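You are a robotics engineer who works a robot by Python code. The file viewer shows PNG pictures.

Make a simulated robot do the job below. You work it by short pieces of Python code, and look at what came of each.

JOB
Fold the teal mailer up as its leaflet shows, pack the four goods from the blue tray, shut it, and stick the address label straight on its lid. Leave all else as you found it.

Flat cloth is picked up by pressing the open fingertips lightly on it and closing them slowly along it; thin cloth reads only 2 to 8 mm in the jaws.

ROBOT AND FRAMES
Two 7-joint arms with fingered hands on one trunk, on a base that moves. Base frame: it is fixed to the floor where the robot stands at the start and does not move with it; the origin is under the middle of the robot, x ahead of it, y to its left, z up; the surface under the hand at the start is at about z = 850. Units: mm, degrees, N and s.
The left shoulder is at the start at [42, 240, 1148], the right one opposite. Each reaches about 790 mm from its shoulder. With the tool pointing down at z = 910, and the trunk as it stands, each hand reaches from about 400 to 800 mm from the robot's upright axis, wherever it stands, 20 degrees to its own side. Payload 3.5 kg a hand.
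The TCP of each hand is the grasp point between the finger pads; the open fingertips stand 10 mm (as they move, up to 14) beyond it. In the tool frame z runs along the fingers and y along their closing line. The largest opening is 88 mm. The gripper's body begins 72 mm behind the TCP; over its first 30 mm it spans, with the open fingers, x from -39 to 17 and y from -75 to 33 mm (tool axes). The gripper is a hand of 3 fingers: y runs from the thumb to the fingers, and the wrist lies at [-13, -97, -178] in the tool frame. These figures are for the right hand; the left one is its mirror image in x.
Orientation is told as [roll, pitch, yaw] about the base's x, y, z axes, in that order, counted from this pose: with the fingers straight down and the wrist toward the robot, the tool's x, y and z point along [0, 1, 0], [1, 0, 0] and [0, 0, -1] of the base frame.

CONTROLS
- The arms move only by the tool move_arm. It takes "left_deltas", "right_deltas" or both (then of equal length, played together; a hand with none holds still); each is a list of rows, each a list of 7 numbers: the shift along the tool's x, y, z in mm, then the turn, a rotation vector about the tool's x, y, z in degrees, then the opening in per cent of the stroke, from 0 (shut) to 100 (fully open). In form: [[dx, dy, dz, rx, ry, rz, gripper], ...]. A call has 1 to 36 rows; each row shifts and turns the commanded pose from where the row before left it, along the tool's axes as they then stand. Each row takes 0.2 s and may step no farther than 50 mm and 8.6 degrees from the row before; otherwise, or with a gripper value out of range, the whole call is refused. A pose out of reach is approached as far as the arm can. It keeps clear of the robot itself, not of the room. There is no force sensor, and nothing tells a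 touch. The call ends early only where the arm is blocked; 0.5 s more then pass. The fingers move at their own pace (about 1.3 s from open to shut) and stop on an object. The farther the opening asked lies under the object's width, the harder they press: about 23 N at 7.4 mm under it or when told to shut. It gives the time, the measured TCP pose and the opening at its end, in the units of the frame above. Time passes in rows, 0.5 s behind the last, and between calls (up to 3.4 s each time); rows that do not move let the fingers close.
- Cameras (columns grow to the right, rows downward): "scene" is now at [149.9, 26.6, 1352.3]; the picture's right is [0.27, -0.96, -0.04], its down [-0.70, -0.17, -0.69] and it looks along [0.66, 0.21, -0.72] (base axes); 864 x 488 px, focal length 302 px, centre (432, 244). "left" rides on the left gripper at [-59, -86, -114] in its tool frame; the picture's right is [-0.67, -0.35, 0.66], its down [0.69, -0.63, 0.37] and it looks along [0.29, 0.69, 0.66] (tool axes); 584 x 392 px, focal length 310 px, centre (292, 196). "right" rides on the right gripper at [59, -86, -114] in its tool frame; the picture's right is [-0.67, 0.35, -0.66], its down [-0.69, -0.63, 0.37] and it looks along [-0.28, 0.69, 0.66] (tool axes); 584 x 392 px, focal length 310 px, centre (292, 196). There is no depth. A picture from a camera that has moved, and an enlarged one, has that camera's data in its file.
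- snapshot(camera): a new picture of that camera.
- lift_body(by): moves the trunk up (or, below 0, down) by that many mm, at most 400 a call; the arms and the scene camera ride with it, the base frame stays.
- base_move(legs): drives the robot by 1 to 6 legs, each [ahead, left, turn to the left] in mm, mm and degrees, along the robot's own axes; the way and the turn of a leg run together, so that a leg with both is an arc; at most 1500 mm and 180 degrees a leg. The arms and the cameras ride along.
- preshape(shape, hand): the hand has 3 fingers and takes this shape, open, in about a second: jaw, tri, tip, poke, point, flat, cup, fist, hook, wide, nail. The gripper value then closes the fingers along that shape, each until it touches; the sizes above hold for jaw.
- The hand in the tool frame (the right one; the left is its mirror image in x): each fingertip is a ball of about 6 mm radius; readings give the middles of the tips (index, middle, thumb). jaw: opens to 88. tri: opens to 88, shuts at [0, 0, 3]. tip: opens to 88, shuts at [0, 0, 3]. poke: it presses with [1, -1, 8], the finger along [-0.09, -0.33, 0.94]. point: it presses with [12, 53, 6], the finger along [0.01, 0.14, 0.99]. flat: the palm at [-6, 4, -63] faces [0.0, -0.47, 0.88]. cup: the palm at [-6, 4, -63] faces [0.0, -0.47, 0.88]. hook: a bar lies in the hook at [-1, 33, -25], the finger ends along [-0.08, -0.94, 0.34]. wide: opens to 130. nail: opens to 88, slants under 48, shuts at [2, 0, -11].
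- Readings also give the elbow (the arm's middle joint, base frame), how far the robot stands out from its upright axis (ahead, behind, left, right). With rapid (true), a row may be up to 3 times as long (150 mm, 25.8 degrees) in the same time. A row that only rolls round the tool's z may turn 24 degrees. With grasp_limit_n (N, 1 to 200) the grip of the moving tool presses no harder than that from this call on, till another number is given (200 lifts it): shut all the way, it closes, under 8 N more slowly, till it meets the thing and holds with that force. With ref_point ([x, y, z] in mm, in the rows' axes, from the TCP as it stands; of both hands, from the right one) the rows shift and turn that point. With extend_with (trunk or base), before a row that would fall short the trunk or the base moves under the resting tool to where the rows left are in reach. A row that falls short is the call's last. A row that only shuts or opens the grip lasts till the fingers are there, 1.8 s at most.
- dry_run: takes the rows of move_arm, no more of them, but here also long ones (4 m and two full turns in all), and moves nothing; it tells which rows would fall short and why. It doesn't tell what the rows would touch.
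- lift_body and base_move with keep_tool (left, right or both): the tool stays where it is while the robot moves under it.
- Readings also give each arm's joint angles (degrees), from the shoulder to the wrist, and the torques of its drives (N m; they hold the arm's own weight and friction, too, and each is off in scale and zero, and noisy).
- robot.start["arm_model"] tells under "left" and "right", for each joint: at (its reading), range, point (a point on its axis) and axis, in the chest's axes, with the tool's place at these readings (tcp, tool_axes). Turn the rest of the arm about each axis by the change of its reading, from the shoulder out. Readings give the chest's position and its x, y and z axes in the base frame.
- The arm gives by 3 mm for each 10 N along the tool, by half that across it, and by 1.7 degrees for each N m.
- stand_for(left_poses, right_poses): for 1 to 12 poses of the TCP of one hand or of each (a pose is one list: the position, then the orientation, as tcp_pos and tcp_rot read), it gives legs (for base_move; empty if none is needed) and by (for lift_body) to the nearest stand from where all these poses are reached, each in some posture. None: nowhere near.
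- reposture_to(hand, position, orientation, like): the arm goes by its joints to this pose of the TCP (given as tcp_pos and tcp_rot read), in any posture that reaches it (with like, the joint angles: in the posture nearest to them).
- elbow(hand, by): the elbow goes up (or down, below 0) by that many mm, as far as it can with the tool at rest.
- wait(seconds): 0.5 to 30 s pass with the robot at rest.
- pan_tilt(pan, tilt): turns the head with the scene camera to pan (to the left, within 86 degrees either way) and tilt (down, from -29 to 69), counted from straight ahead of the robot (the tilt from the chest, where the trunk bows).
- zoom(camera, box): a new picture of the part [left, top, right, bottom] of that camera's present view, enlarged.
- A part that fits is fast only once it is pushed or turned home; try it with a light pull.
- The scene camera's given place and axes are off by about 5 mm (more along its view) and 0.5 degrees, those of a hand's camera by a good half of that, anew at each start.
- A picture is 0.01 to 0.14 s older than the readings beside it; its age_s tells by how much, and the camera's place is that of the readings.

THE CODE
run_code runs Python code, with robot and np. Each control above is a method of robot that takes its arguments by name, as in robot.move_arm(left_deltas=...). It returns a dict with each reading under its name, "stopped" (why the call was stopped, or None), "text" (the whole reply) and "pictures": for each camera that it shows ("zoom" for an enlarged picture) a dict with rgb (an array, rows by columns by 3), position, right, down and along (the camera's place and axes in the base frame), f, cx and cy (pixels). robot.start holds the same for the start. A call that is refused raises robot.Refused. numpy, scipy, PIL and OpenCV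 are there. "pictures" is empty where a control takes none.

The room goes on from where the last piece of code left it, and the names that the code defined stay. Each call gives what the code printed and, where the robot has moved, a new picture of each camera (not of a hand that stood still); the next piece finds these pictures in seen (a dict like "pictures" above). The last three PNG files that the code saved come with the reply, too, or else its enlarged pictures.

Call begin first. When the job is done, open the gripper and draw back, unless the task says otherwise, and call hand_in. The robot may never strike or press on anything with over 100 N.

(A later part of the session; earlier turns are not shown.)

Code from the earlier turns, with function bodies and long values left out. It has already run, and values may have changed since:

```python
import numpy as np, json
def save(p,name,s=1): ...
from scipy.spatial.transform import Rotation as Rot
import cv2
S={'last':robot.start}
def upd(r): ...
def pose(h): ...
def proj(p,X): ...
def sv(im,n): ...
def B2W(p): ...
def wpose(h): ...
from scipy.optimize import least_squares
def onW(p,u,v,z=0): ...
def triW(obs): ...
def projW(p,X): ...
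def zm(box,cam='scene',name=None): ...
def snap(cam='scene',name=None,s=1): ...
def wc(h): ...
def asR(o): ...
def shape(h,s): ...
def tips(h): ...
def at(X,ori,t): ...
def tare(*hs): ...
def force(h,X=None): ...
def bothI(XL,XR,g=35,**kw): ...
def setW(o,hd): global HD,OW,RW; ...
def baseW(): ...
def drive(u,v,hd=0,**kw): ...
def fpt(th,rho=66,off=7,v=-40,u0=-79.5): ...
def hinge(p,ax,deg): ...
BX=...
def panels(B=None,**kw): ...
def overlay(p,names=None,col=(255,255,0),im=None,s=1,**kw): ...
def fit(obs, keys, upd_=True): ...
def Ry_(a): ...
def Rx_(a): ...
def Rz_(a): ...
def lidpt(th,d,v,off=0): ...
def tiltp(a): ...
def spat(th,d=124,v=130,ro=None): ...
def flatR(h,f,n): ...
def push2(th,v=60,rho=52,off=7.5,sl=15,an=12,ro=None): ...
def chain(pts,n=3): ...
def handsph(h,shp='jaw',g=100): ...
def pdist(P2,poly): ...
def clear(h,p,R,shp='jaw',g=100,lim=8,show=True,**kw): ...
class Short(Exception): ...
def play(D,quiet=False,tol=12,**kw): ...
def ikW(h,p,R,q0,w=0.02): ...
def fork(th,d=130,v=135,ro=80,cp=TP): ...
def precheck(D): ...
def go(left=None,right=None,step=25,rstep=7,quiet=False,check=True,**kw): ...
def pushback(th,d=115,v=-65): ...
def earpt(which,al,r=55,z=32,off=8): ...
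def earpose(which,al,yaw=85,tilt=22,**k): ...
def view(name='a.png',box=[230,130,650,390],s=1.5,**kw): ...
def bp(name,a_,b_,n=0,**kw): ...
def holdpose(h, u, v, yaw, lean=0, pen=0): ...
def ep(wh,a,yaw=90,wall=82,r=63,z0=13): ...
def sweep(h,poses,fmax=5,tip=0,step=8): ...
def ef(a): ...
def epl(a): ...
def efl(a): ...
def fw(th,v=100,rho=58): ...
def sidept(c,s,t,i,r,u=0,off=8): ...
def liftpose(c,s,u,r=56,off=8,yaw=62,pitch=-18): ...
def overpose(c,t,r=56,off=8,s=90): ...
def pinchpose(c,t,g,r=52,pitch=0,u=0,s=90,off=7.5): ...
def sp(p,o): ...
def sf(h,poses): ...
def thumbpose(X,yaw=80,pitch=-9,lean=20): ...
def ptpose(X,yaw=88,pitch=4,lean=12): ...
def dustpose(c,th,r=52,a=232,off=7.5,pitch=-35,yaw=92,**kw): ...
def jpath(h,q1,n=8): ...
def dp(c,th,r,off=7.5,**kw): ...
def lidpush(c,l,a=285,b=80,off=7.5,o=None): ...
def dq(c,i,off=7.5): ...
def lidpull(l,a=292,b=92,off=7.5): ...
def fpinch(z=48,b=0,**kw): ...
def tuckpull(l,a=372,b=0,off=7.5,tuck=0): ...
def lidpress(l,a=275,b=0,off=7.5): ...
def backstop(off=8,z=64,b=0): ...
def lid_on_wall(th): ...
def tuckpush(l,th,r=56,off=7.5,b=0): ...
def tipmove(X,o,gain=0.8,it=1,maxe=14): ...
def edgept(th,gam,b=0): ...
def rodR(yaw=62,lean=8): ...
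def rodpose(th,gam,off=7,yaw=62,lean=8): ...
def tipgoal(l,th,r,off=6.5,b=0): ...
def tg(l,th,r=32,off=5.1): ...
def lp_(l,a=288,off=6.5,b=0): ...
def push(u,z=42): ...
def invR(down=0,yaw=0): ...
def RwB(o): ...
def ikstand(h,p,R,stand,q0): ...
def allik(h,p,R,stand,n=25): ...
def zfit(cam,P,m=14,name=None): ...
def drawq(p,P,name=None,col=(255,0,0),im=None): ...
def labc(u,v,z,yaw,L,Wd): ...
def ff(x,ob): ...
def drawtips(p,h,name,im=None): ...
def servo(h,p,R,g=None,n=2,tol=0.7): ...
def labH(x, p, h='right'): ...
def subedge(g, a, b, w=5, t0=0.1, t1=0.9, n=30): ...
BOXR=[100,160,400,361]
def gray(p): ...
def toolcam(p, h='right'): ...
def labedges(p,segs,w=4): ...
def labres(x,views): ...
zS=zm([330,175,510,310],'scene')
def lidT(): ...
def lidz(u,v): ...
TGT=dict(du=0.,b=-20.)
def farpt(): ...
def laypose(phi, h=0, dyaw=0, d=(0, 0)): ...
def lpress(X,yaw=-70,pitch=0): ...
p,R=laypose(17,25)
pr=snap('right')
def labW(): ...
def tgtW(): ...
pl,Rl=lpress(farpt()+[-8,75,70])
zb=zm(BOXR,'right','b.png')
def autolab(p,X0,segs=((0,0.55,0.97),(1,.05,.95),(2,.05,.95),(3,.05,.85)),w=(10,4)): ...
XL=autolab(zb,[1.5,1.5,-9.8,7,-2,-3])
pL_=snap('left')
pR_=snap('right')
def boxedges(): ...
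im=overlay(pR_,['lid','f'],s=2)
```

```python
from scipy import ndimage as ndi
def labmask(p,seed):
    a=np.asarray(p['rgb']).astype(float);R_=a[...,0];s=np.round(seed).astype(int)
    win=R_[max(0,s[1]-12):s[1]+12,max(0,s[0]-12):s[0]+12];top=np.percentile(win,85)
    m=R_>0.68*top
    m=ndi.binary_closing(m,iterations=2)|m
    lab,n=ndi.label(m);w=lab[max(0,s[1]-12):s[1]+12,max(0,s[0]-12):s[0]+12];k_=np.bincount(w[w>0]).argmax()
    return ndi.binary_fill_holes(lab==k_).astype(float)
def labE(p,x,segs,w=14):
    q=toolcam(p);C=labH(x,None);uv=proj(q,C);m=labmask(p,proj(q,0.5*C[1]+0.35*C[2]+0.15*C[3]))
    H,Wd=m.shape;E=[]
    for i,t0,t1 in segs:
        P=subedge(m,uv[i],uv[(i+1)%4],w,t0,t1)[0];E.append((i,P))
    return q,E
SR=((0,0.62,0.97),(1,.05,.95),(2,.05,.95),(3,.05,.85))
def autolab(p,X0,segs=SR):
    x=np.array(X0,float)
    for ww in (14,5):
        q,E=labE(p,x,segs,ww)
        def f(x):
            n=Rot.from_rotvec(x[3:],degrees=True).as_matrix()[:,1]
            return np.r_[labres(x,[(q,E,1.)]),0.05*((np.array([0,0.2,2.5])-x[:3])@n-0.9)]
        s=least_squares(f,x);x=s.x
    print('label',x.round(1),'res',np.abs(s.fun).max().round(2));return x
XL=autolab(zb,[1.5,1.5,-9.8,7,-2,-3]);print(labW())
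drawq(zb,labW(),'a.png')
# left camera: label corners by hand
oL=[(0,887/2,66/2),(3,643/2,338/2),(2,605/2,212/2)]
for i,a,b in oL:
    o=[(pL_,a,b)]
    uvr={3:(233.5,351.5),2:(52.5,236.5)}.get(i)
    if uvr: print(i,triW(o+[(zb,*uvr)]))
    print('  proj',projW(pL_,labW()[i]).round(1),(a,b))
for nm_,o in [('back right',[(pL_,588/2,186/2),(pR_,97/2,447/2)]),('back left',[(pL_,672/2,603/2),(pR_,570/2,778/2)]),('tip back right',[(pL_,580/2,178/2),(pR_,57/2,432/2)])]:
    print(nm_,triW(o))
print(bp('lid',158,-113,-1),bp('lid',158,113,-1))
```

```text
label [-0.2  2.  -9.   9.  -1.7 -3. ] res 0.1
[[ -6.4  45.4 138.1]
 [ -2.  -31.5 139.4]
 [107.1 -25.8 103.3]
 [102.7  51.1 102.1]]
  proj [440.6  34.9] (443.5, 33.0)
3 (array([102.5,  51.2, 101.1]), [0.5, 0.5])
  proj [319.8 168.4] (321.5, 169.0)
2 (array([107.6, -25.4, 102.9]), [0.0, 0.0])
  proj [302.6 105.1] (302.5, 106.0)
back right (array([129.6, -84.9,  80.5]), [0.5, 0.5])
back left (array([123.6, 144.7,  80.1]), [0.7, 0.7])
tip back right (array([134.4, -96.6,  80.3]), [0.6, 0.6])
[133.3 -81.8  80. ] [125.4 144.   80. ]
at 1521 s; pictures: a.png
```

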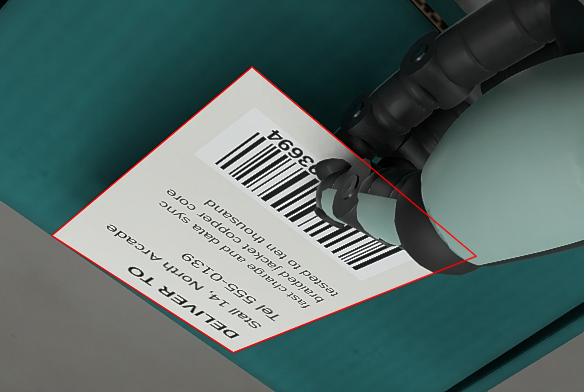

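```python
def edgeW(p,a,b,zf,w=3,ch=1,s=2):
    g=np.asarray(p['rgb']).astype(float);g=g[...,1] if ch==1 else g[...,0]-g[...,1]
    P=subedge(g,np.array(a)/s,np.array(b)/s,w,0.03,0.97)[0]
    X=[]
    for u_,v_ in P:
        x=onW(p,u_,v_,79)
        for i in range(2): x=onW(p,u_,v_,zf(x[0],x[1]))
        X.append(x)
    X=np.array(X);m=X.mean(0);d=np.linalg.svd(X[:,:2]-m[:2])[2][0];ang=(np.degrees(np.arctan2(d[1],d[0]))+45)%90-45
    loc=(m-[BX['u'],BX['v'],0])@Rz_(BX['yaw'])
    return round(ang,2),loc.round(1)
z80=lambda u,v:80.
print('R right edge',edgeW(pR_,(405,98),(100,444),lidz,2))
print('R left edge',edgeW(pR_,(860,596),(580,772),lidz,1.5))
print('R back',edgeW(pR_,(105,452),(250,556),z80,3,0), edgeW(pR_,(450,692),(565,778),z80,3,0))
print('L left edge',edgeW(pL_,(680,600),(1160,433),lidz,1.5))
print('L back',edgeW(pL_,(592,225),(665,595),z80,3,0))
print('S left',edgeW(zS,(190,112),(179,362),lidz,3,1,1),'S right',edgeW(zS,(620,80),(684,313),lidz,3,1,1),'S back',edgeW(zS,(195,106),(615,75),z80,4,0,1))
```

```text
R right edge (np.float64(1.64), array([  -6.5, -115.7,   77.7]))
R left edge (np.float64(0.66), array([ -2.8, 115.9,  77.8]))
R back (np.float64(0.93), array([ 79.4, -84.9,  80. ])) (np.float64(0.81), array([80.7, 76.4, 80. ]))
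L left edge (np.float64(2.02), array([ -3. , 114. ,  77.8]))
L back (np.float64(1.73), array([79.1, 26.5, 80. ]))
S left (np.float64(1.84), array([ -4.6, 113.8,  77.8])) S right (np.float64(2.24), array([  -4. , -113.3,   77.8])) S back (np.float64(2.08), array([77.5,  1.1, 80. ]))
at 1521 s; pictures: none, as the robot has not moved
```

```python
BX['yaw']=1.8
p,R=laypose(17,7)
go(right=[(p+[1,0,-1],R,0)],step=5,rstep=1)
PTL=np.array(S['last']['left_fingertips'][0]);print(PTL)
def lpress(X,yaw=-70,pitch=0):
    R=asR([0,pitch,yaw]);return at(np.asarray(X,float)+[0,0,6],R,PTL),R
pl,Rl=lpress(farpt()+[-9,0,32])
go(left=[(pl+[0,0,25],Rl,0),(pl,Rl,0)],step=15)
zb=zm(BOXR,'right','b.png');pL_=snap('left')
print(S['last']['right_fingertips'],tips('left')[0])
XL=autolab(zb,XL,((0,0.62,0.97),(1,.05,.95),(2,.05,.3),(2,.75,.95),(3,.05,.85)))
def labrep():
    C=labW();fm=(C[2]+C[3])/2;nm=(C[0]+C[1])/2;d=fm-nm;e=C[3]-C[2]
    print('far mid err',(fm-farpt()).round(1),'far corners h',[round(c[2]-lidz(c[0],c[1]),1) for c in C[2:]],'yaw long',round(np.degrees(np.arctan2(d[1],d[0])),2),'yaw edge',round(np.degrees(np.arctan2(-e[0],e[1])),2),'slope',round(np.degrees(np.arcsin(-d[2]/np.linalg.norm(d))),1))
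labrep()
im=drawq(pL_,labW());drawq(pL_,tgtW(),None,(0,0,255),im);sv(cv2.resize(im,None,fx=2,fy=2,interpolation=cv2.INTER_CUBIC),'a.png')
```

```text
right at [  6.9   4.6 117.8] [ -4.9  64.1 174.9] err [-0.7 -1.8  0.9] [-0.1 -0.2  0.1] w 0.0 q [  88.   38.  -74.  126.   97. -116.  -36.]
[-11.   49.3   2.6]
left at [ 90.5  61.9 120.8] [ -0.1   0.3 -70. ] err [-1.4  1.7  0.8] [0.2 0.2 0. ] w 0.1 q [ 75.  40. -51.  93. 104. -80.  14.]
[[4.1, 2.6, 2.0], [-9.0, 5.2, 2.9], [-0.8, -3.2, 2.1]] [ 97.1  11.8 118. ]
label [ -0.6   1.4 -10.4   8.3  -1.1  -9.6] res 0.09
far mid err [-0.3 -2.1  7.6] far corners h [np.float64(11.8), np.float64(3.3)] yaw long 1.85 yaw edge 3.87 slope 17.5
at 1525 s; pictures: scene, right, left, b.png, a.png
```

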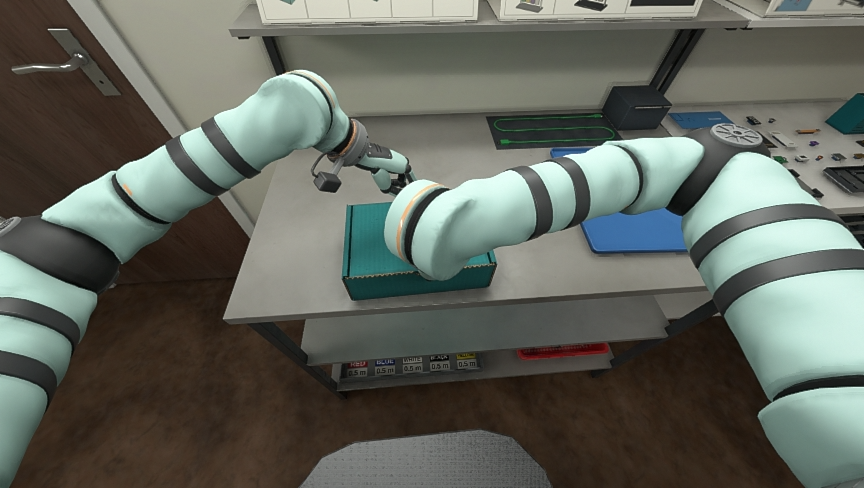

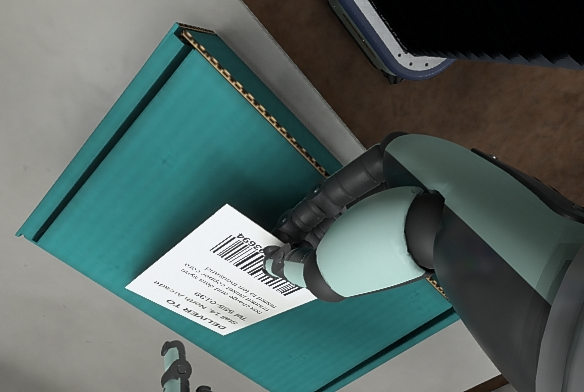

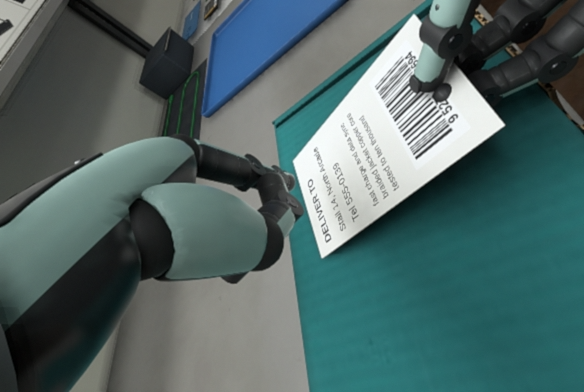

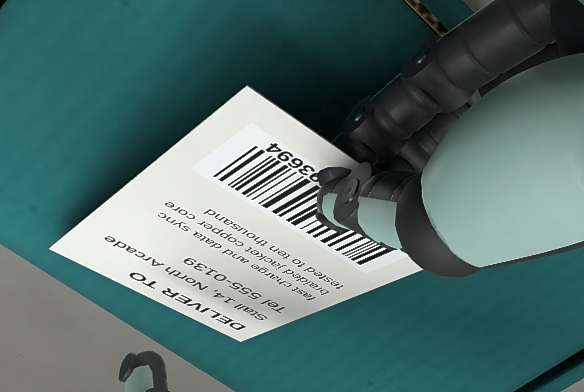

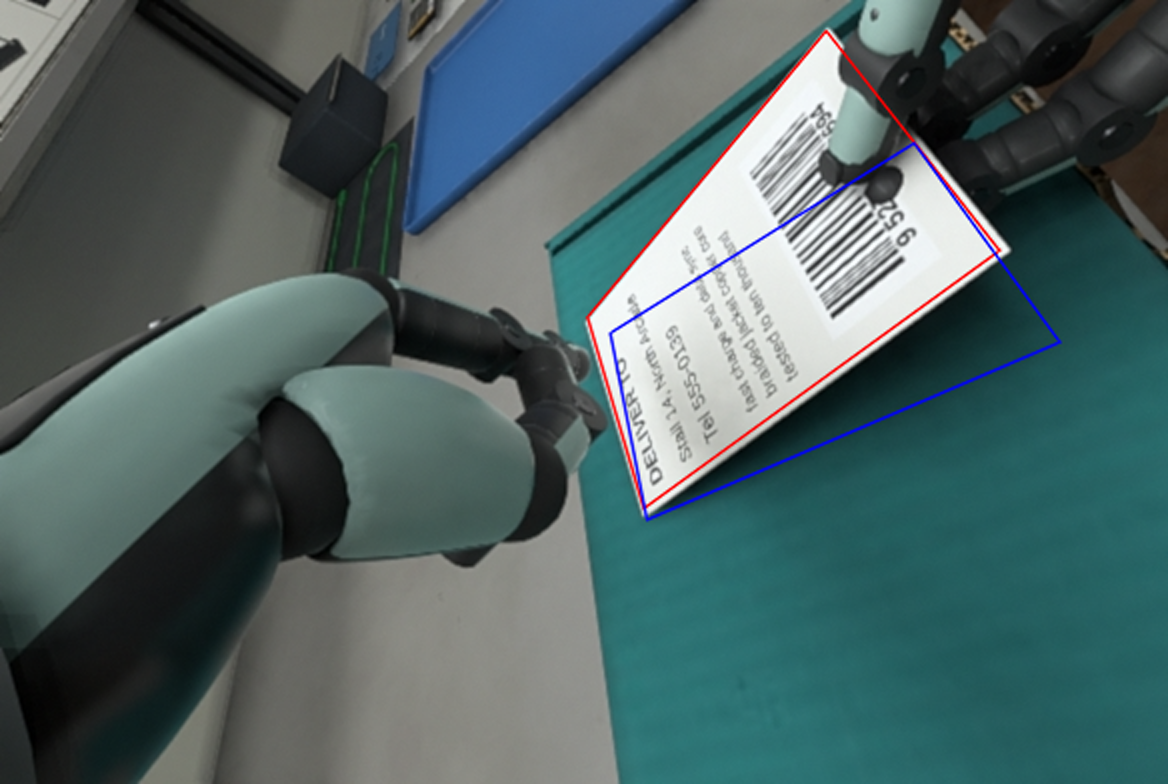

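```python
SR2=((0,0.62,0.97),(1,.05,.95),(2,.05,.95),(3,.05,.85))
p,R=laypose(17,6.5)
e=wpose('right')[0]-wc('right')[0]
clear('right',laypose(17,0)[0],R,'jaw',15,lim=12)
go(right=[(p-e,R,0,3)],step=5,rstep=2)
zb=zm(BOXR,'right','b.png');pL_=snap('left')
print(S['last']['right_fingertips'])
XL=autolab(zb,XL,SR2);labrep()
im=drawq(pL_,labW());drawq(pL_,tgtW(),None,(0,0,255),im);sv(cv2.resize(im,None,fx=2,fy=2,interpolation=cv2.INTER_CUBIC),'a.png')
```

```text
{'index-f': 7, 'middle-f': 6, 'index-lid': 11, 'middle-lid': 10, 'index-tuck': 11, 'middle-tuck': 10}
right at [  5.9   6.6 116.6] [-19.2  63.  160.3] err [-1.6 -1.9  1.7] [0.1 0.1 0.3] w 0.0 q [  84.   40.  -71.  127.   92. -112.  -35.]
[[4.1, 2.6, 2.0], [-8.2, 4.1, 2.4], [1.0, -3.5, 1.6]]
label [-1.4  1.1 -8.3  6.9 -0.1 -8.3] res 0.1
far mid err [-0.5 -0.   3.4] far corners h [np.float64(2.9), np.float64(4.0)] yaw long 1.12 yaw edge 0.82 slope 18.5
at 1527 s; pictures: scene, right, b.png, a.png
```

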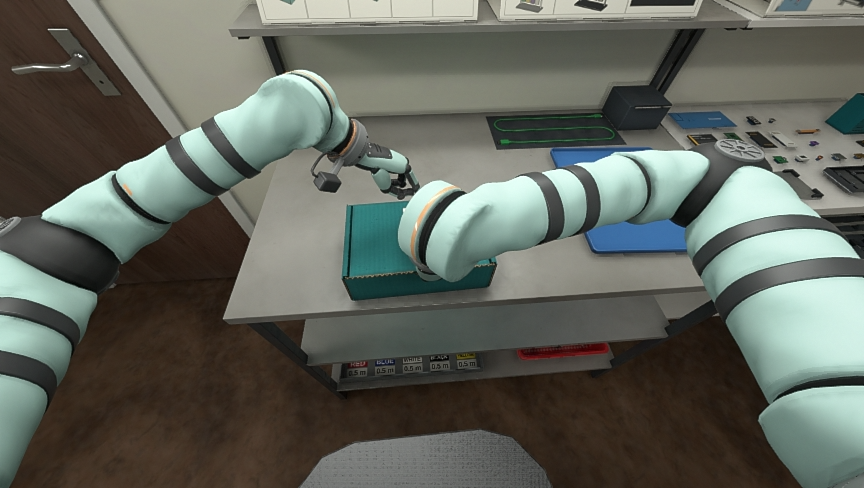

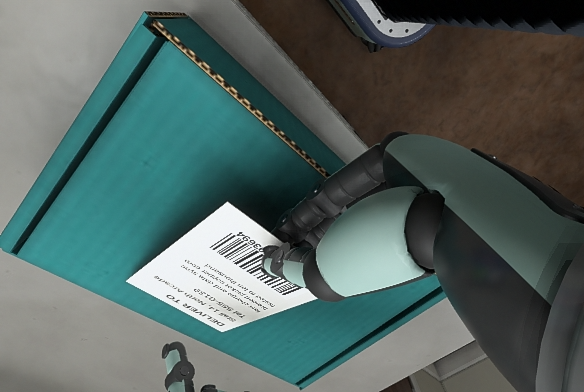

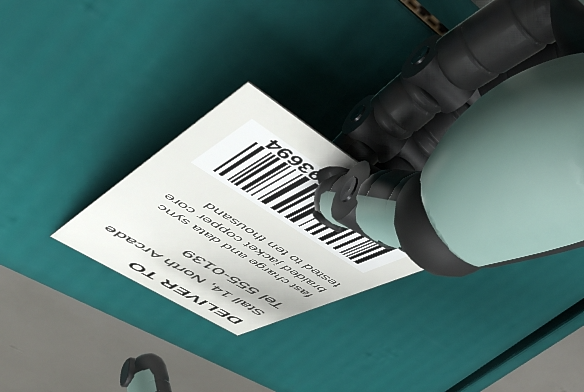

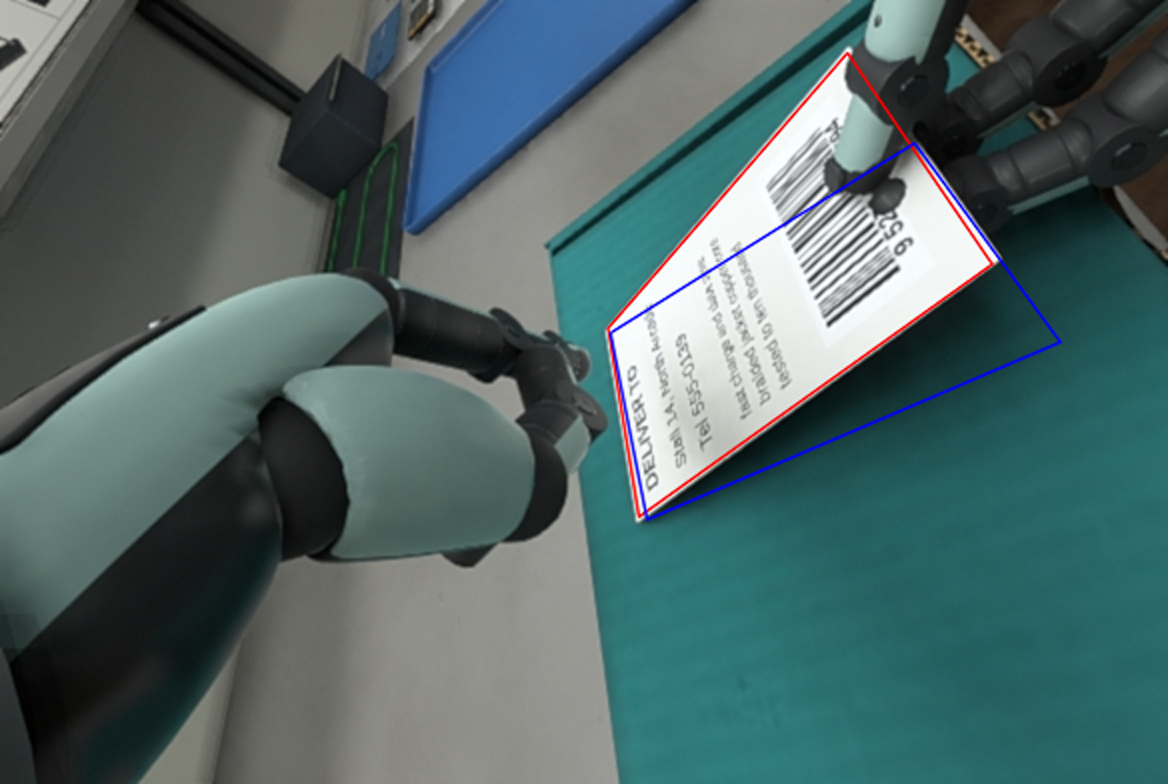

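```python
go(right=[(wc('right')[0]+[0.3,0,-4],None,0,2)])
tare('left')
def ltip(X,yaw=-70,step=4,e=None,quiet=True):
    pl,Rl=lpress(X,yaw)
    if e is None: e=wpose('left')[0]-wc('left')[0]
    go(left=[(pl-e,Rl,0)],step=step,quiet=quiet)
    print('tip',tips('left')[0]-[0,0,6],'tool',S['last']['left_fingertips'][0],'F',force('left',tips('left')[0]).round(1)[:3])
eL=wpose('left')[0]-wc('left')[0]
ltip(farpt()+[-8,0,8],step=8,e=eL)
tare('left')
ltip(farpt()+[-8,0,3],step=2,e=eL)
ltip(farpt()+[-8,0,0.5],step=2,e=eL)
zb=zm(BOXR,'right','b.png');pL_=snap('left')
print(S['last']['right_fingertips'])
XL=autolab(zb,XL,((0,0.62,0.97),(1,.05,.95),(2,.05,.35),(2,.75,.95),(3,.05,.85)));labrep()
im=drawq(pL_,labW());drawq(pL_,tgtW(),None,(0,0,255),im);sv(cv2.resize(im,None,fx=2,fy=2,interpolation=cv2.INTER_CUBIC),'a.png')
```

```text
right at [  5.6   7.8 110.6] [-19.2  63.  160.3] err [-2.2 -0.7 -0.3] [0.1 0.1 0.3] w 0.0 q [  84.   39.  -72.  127.   91. -112.  -35.]
tip [99.5 10.2 86.5] tool [-11.0, 49.3, 2.6] F [-0.2  0.4  0.3]
tip [101.1   7.6  86.3] tool [-12.1, 52.1, -0.9] F [0.2 0.1 0.8]
tip [102.1   5.7  82.2] tool [-11.7, 53.7, 0.2] F [-0.2 -0.1  2.1]
[[4.9, 3.0, 1.9], [-8.5, 5.1, 3.7], [1.0, -3.5, 1.6]]
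label [  1.4  -5.  -17.3   2.6  -2.1 -11.4] res 1.02
far mid err [-9.3  1.8 -1.4] far corners h [np.float64(-0.4), np.float64(-1.8)] yaw long 3.59 yaw edge 4.06 slope 22.6
at 1531 s; pictures: scene, right, left, b.png, a.png
```

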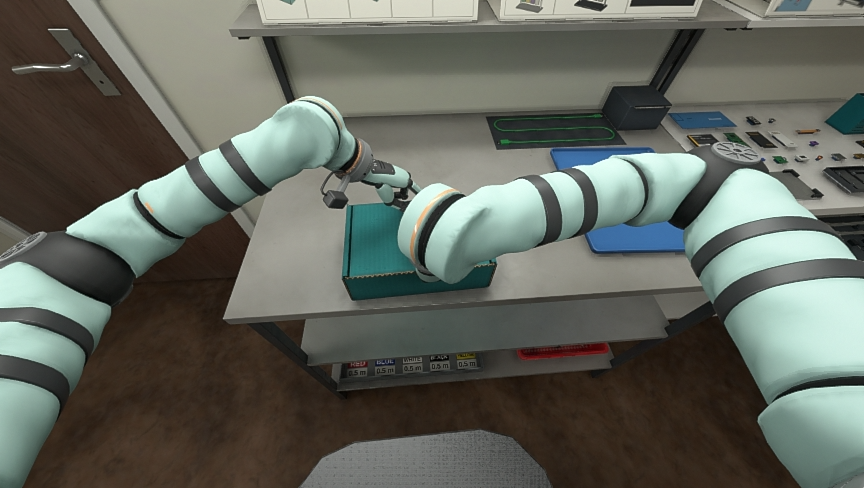

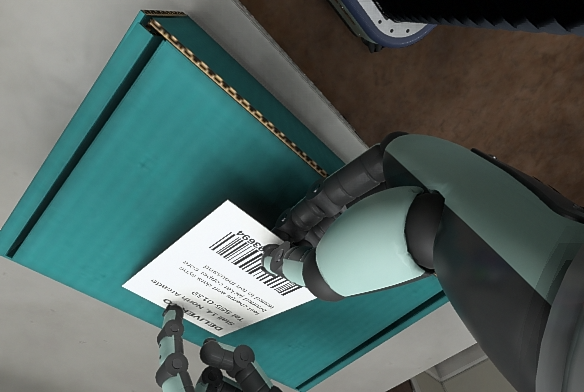

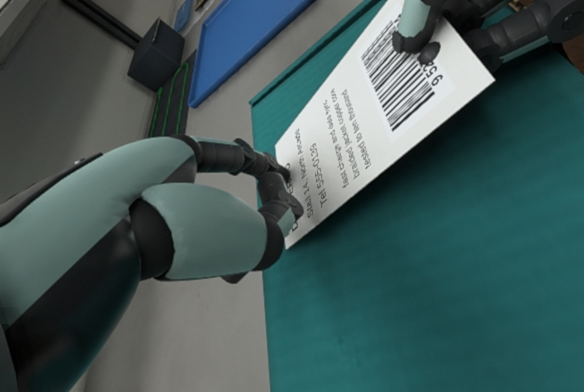

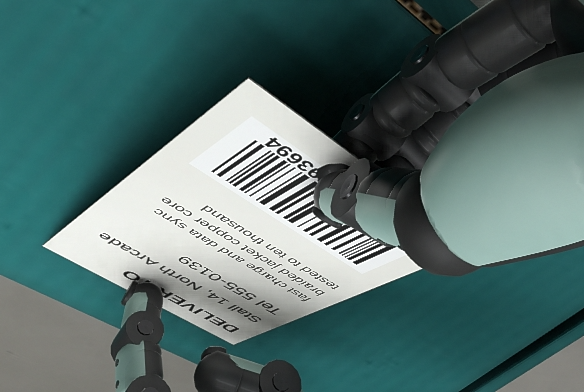

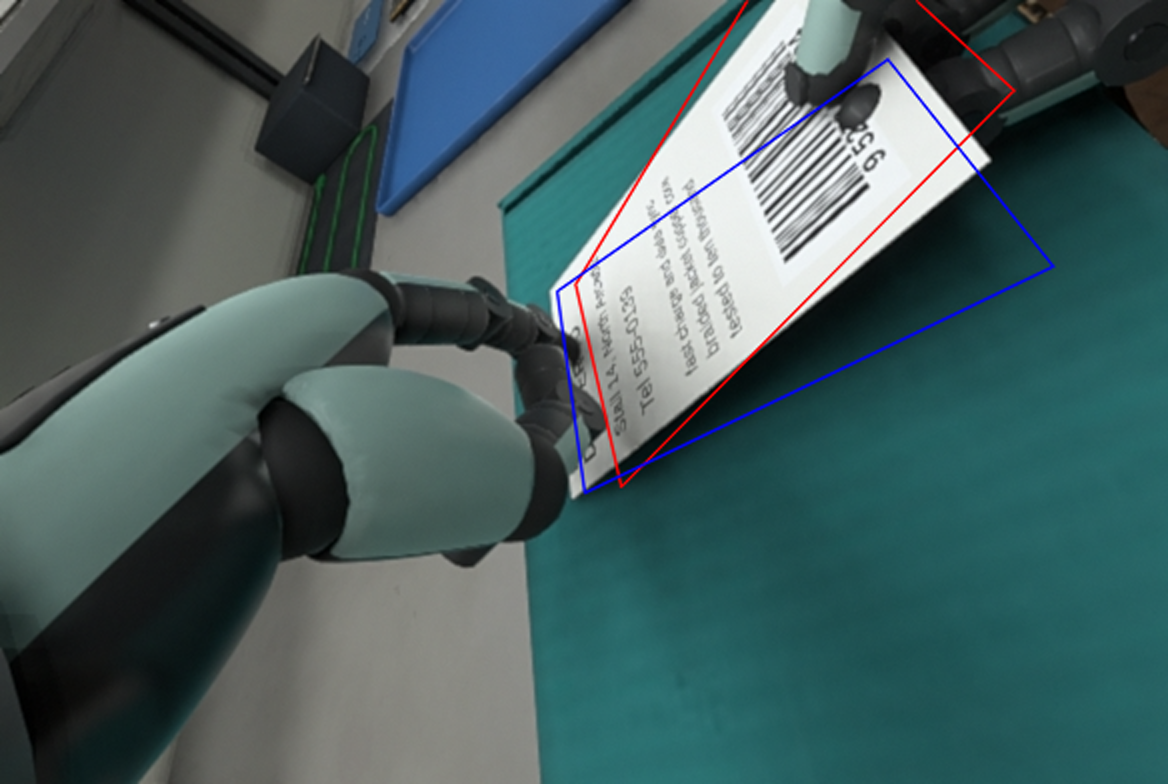

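```python
def boxloc(X): return ((np.asarray(X)-[BX['u'],BX['v'],0])@Rz_(BX['yaw'])).round(1)
a=triW([(zb,42,245.5),(pL_,549/2,291/2)]);b=triW([(zb,233,344.5),(pL_,572/2,498/2)])
print(boxloc(a[0]),a[1],boxloc(b[0]),b[1])
ob=[(zb,1,248.5,78),(zb,2,42,245.5),(zb,3,233,344.5),(pL_,0,991/2,160/2),(pL_,2,549/2,291/2),(pL_,3,572/2,498/2)]
def f(x):
    C=labH(x,None);return np.concatenate([(proj(toolcam(p),C[i])-[a,b])/p['f']*200 for p,i,a,b in ob])
s=least_squares(f,[-1.4,1.1,-8.3,8,0,-8]);XL=s.x;print(XL,s.fun.round(1));labrep();print(boxloc(labW()))
clear('right',*[wpose('right')[0],wc('right')[1]],'jaw',15,lim=12)
```

```text
[ 59.2 -58.5  81.5] [0.2, 0.2] [60.9 19.2 81.8] [0.5, 0.5]
[-0.2  0.6 -9.6  9.9 -1.  -9.3] [ 0.4 -0.8  1.   1.4  2.1 -0.  -1.4  0.5  0.  -0.9  0.7 -1.5]
far mid err [0.1 1.2 4.2] far corners h [np.float64(4.1), np.float64(4.3)] yaw long 1.74 yaw edge 1.7 slope 15.4
[[-53.1  19.8 114.3]
 [-53.2 -57.2 114.1]
 [ 57.6 -57.3  83.5]
 [ 57.7  19.7  83.7]]
{'index-f': 8, 'middle-f': 8, 'middle-lid': 11, 'middle-tuck': 11}
at 1531 s; pictures: none, as the robot has not moved
```

```python
ltip(farpt()+[-8,0,-0.7],step=2,e=eL)
go(right=[(None,None,14,3)])
upd(robot.wait(seconds=0.7))
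print(S['last']['right_fingertips'],S['last']['right_width'],force('left',tips('left')[0]).round(1)[:3],tips('left')[0])
zb=zm(BOXR,'right','b.png');pL_=snap('left')
im=drawq(pL_,tgtW(),None,(0,0,255));sv(cv2.resize(im,None,fx=2,fy=2,interpolation=cv2.INTER_CUBIC),'a.png')
```

```text
tip [100.8   6.1  81.7] tool [-11.4, 53.8, 0.3] F [-0.4  2.3  3.9]
right at [  5.7   7.7 110.6] [-19.1  63.  160.2] err [-2.1 -0.9 -0.3] [0.  0.1 0.1] w 10.2 q [  84.   39.  -72.  127.   91. -112.  -35.]
[[4.2, 11.9, 4.1], [-9.0, 13.2, 4.0], [-1.6, -12.8, 2.9]] 10.5 [ 1.8 -1.4  3.1] [99.5  7.4 86.9]
at 1534 s; pictures: scene, right, left, b.png, a.png
```

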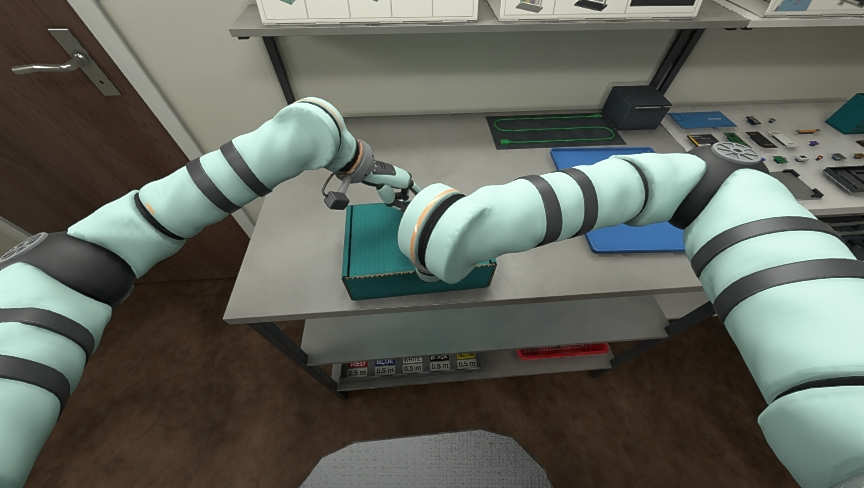

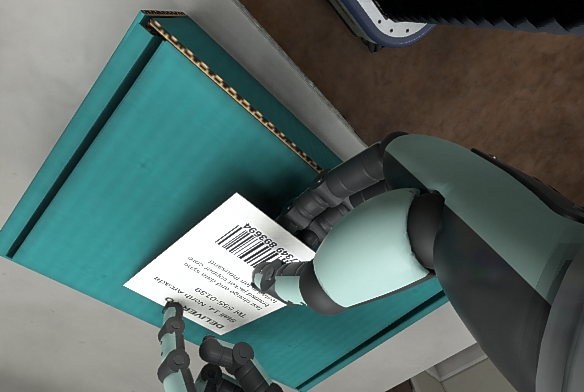

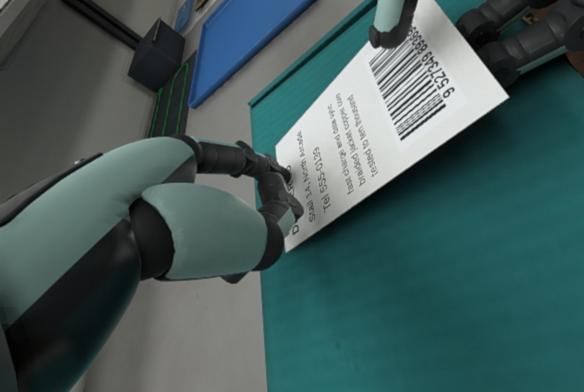

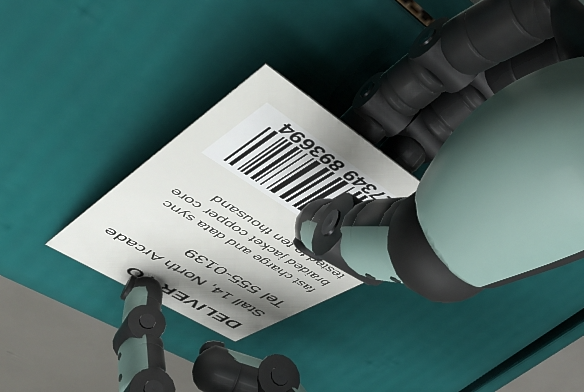

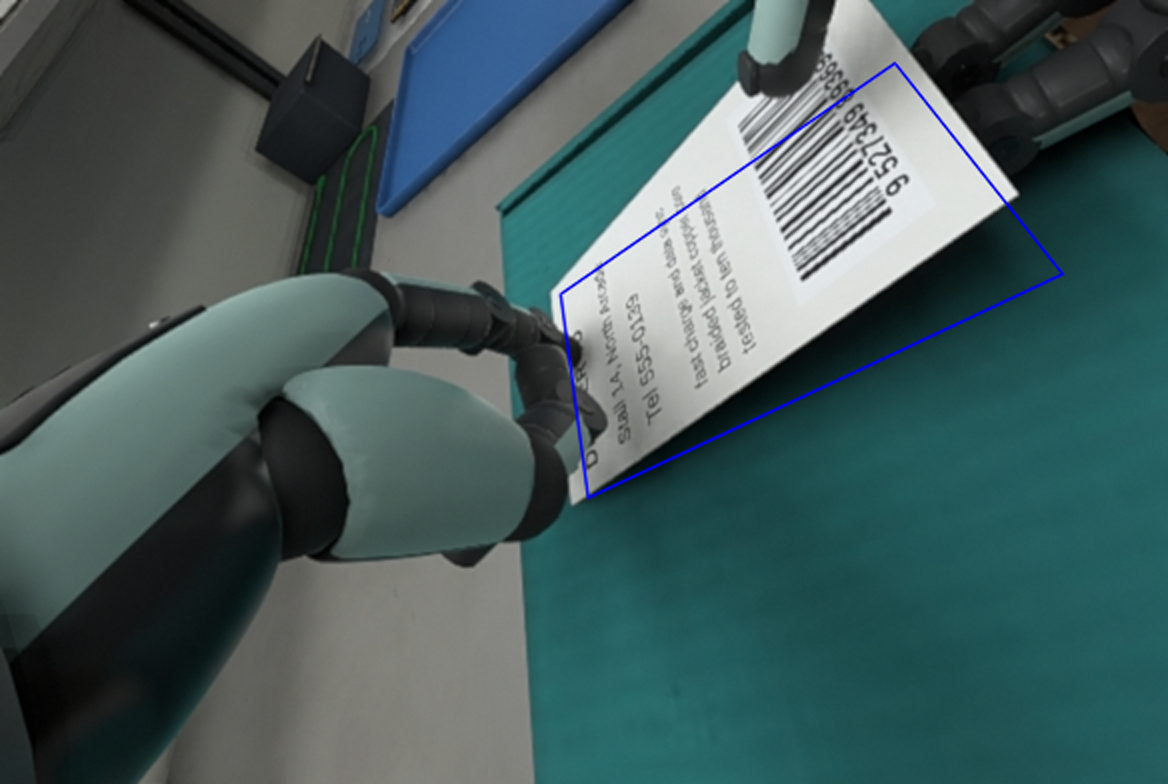

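```python
ob=[(zb,1,266,64),(zb,2,46,243.5),(zb,3,236.5,341),(pL_,0,1019/2,194/2),(pL_,2,550/2,291/2),(pL_,3,572/2,505/2)]
s=least_squares(f,XL);XL=s.x;print(XL,s.fun.round(1));labrep();print(boxloc(labW()))
C=labW();d=(C[2]+C[3]-C[0]-C[1]);yw=np.degrees(np.arctan2(d[1],d[0]))
if abs(yw-BX['yaw'])<1.3:
    p0_=wc('right')[0];ax=Rz_(BX['yaw'])[:,0]
    go(right=[(p0_-ax*30,None,14)],step=2.5)
    upd(robot.wait(seconds=0.5))
    print(force('left',tips('left')[0]).round(1)[:3],tips('left')[0])
    snap('right','b.png',2);pL_=snap('left')
    im=drawq(pL_,tgtW(),None,(0,0,255));sv(cv2.resize(im,None,fx=2,fy=2,interpolation=cv2.INTER_CUBIC),'a.png')
```

```text
[-1.5  6.2 -8.6 12.6 -0.4 -9. ] [-0.1 -0.2  0.4  1.6  0.8  1.3 -0.7  0.6  1.5 -0.2  1.5 -1.8]
far mid err [-0.   1.3  4.1] far corners h [np.float64(4.0), np.float64(4.2)] yaw long 0.75 yaw edge 0.72 slope 12.8
[[-53.8  21.9 109.1]
 [-55.3 -55.1 108.9]
 [ 56.8 -57.2  83.4]
 [ 58.3  19.8  83.6]]
right at [-23.    7.7 110.7] [-19.1  63.  160.2] err [-0.8  0.1 -0.2] [0.  0.1 0.1] w 10.4 q [  86.   39.  -74.  132.   93. -114.  -27.]
[ 0.3 -0.2  0. ] [99.4  6.3 87.1]
at 1537 s; pictures: scene, right, b.png, a.png
```

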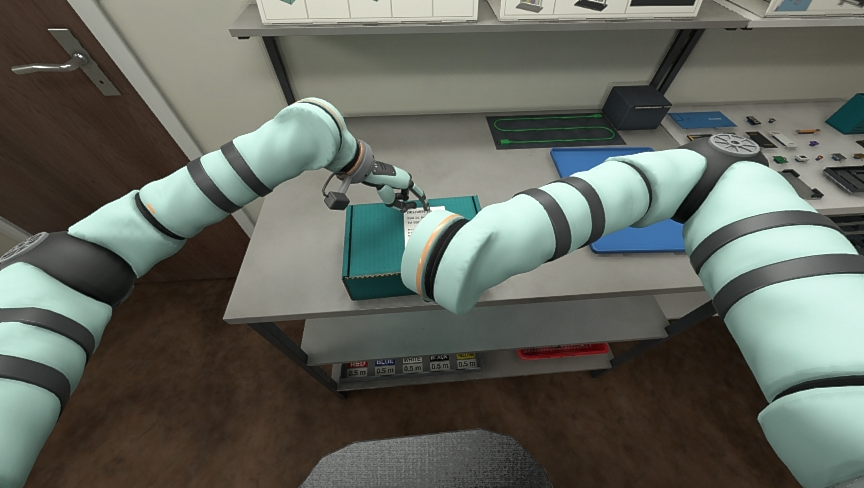

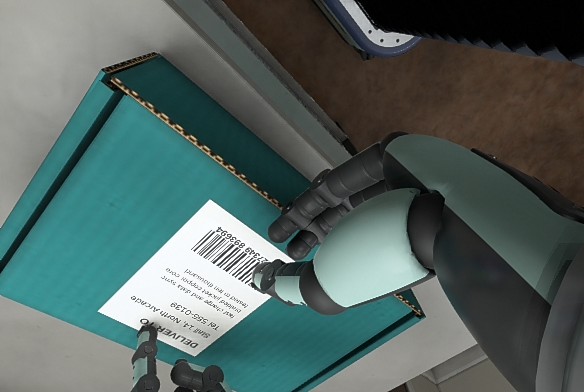

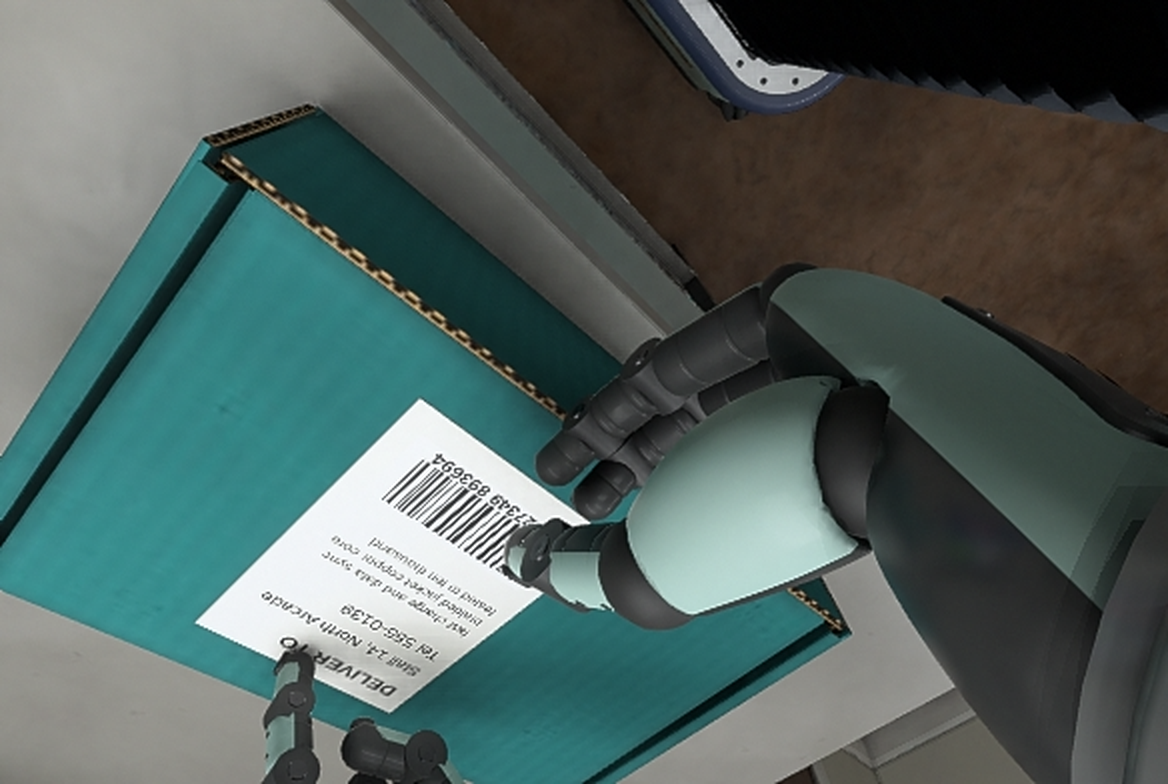

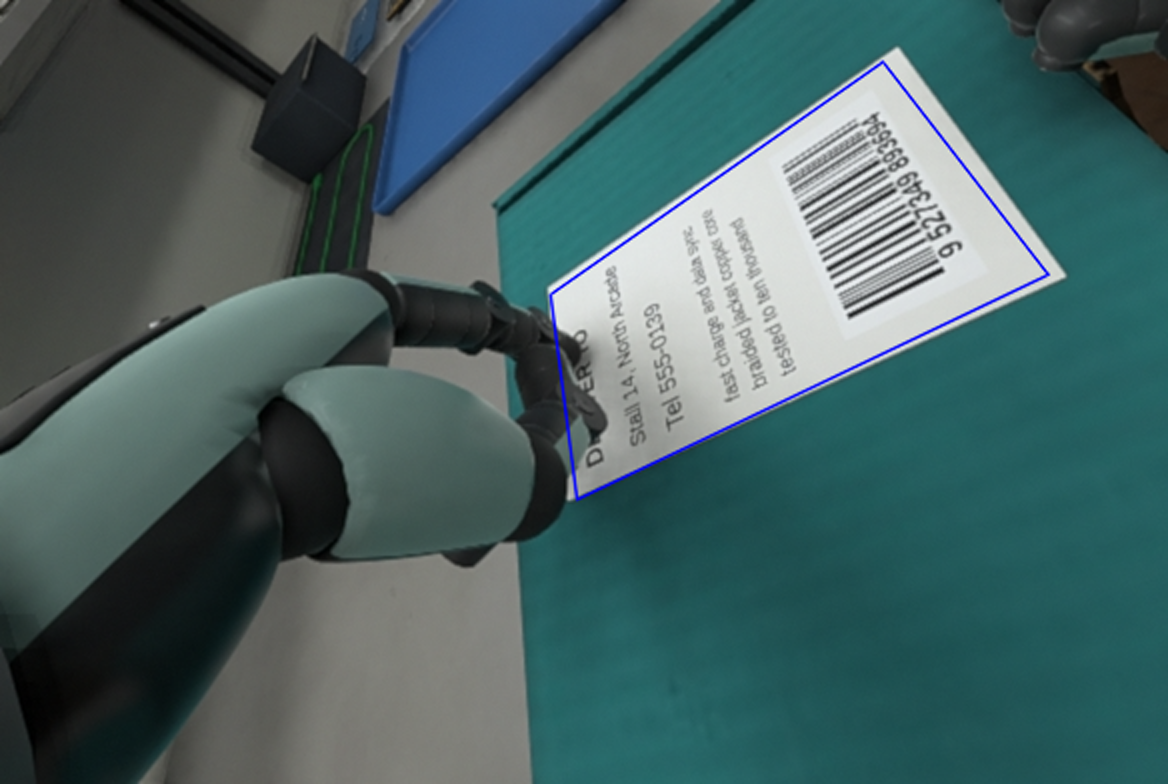

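```python
pR0,RR0=wc('right')
go(right=[(pR0+[-5,0,50],None,14),((10,-120,200),invR(22,0),14),((100,-230,200),invR(18,-8),14)],step=20,rstep=5)
def boxpt(a,b,dz=0):
    X=np.array([BX['u'],BX['v'],0])+Rz_(BX['yaw'])@np.array([a,b,0.]);X[2]=lidz(X[0],X[1])+dz;return X
for dz in (-2,-3.5):
    ltip(farpt()+[-8,0,dz],step=1.5,e=eL)
upd(robot.wait(seconds=1.0))
ltip(farpt()+[-8,0,12],step=6,e=eL)
zS=zm([330,175,510,310],'scene','a.png')
ltip(boxpt(0,-20,12),step=15,e=eL)
tare('left')
for dz in (3,0,-2):
    ltip(boxpt(0,-20,dz),step=2,e=eL)
zS=zm([330,175,510,310],'scene','b.png')
```

```text
right at [  95.9 -229.7  200.1] [ -0.2  72.1 172.2] err [-4.1  0.3  0.1] [ 0.  -0.1  0.4] w 10.3 q [  72.   78.  -51.  125.   95. -101.  -76.]
tip [98.9  5.7 79.7] tool [-12.8, 52.4, -0.1] F [ 0.1 -0.5  1.5]
tip [98.5  4.2 79.9] tool [-12.9, 53.1, -1.2] F [-0.7 -0.3  3.3]
tip [102.4   4.6  92.4] tool [-10.9, 53.1, -0.3] F [-0.1 -0.1 -0.1]
tip [52.6  3.6 91.4] tool [-10.7, 52.3, 0.6] F [0.  0.1 0.5]
tip [52.5  3.3 81.6] tool [-10.7, 52.3, 0.6] F [-0.8  0.9  0.8]
tip [51.5  3.  79.2] tool [-11.4, 53.1, 0.0] F [-0.2  0.3  0.9]
tip [52.3  4.  77.5] tool [-11.4, 53.1, 0.0] F [-0.2  0.1  1.9]
at 1550 s; pictures: scene, right, left, a.png, b.png
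```

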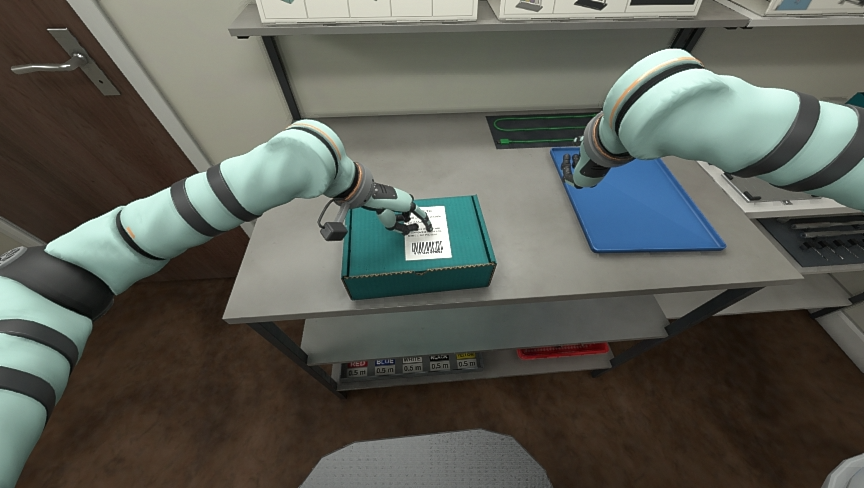

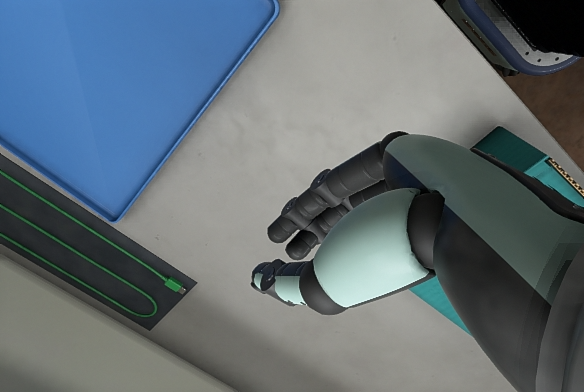

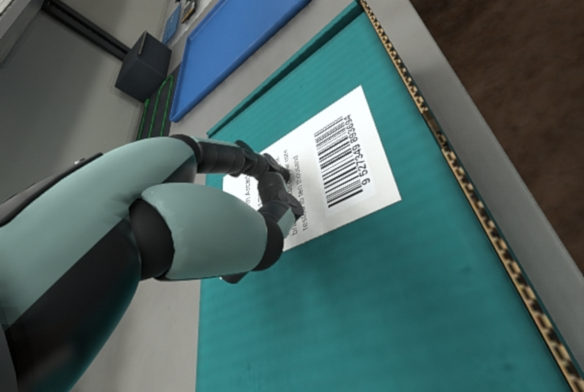

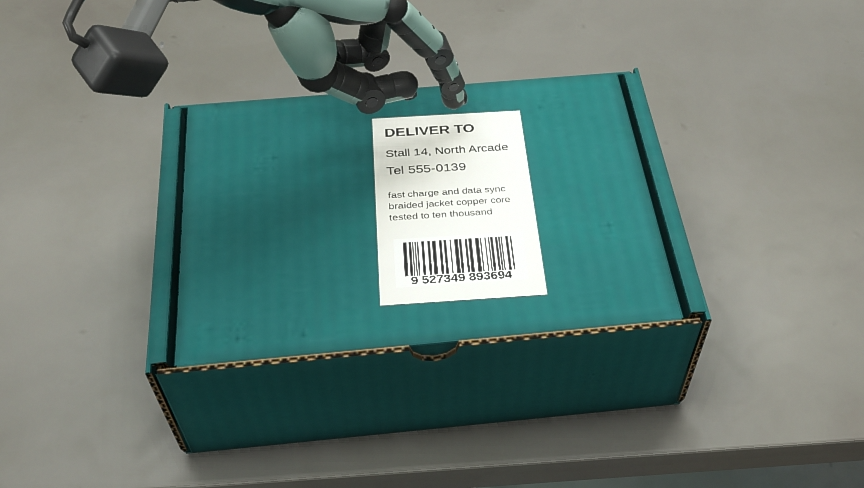

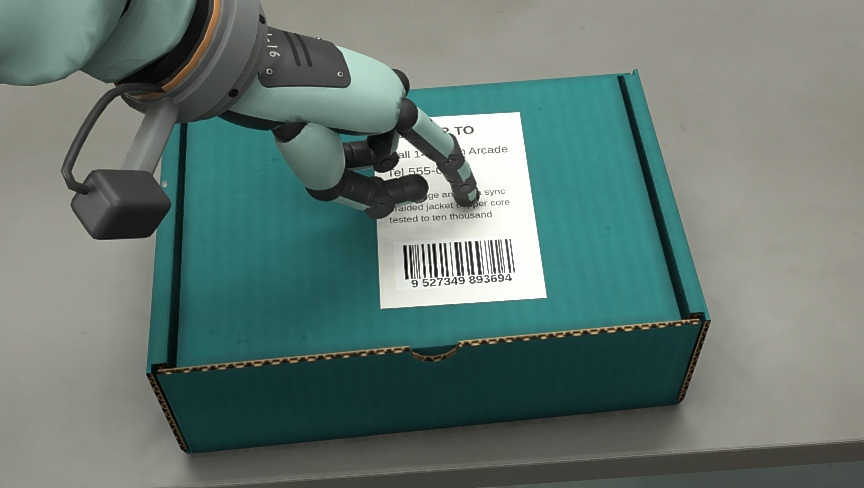

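```python
for dz in (-3.5,-5,-6.5):
    ltip(boxpt(0,-20,dz),step=1.5,e=eL)
    if force('left',tips('left')[0])[2]>7: break
upd(robot.wait(seconds=1.0));print(force('left',tips('left')[0]).round(1)[:3])
zS=zm([330,175,510,310],'scene','b.png')
```

```text
tip [51.4  4.2 77.7] tool [-12.3, 52.8, -0.5] F [-0.7  0.3  2.8]
tip [51.9  3.9 76.1] tool [-10.6, 54.6, 0.4] F [-0.4  1.3  5.8]
tip [51.4  5.  76.6] tool [-10.9, 53.2, -0.1] F [-0.8  1.   8.8]
[ 0.1 -0.5  8.5]
at 1552 s; pictures: scene, left, b.png
```

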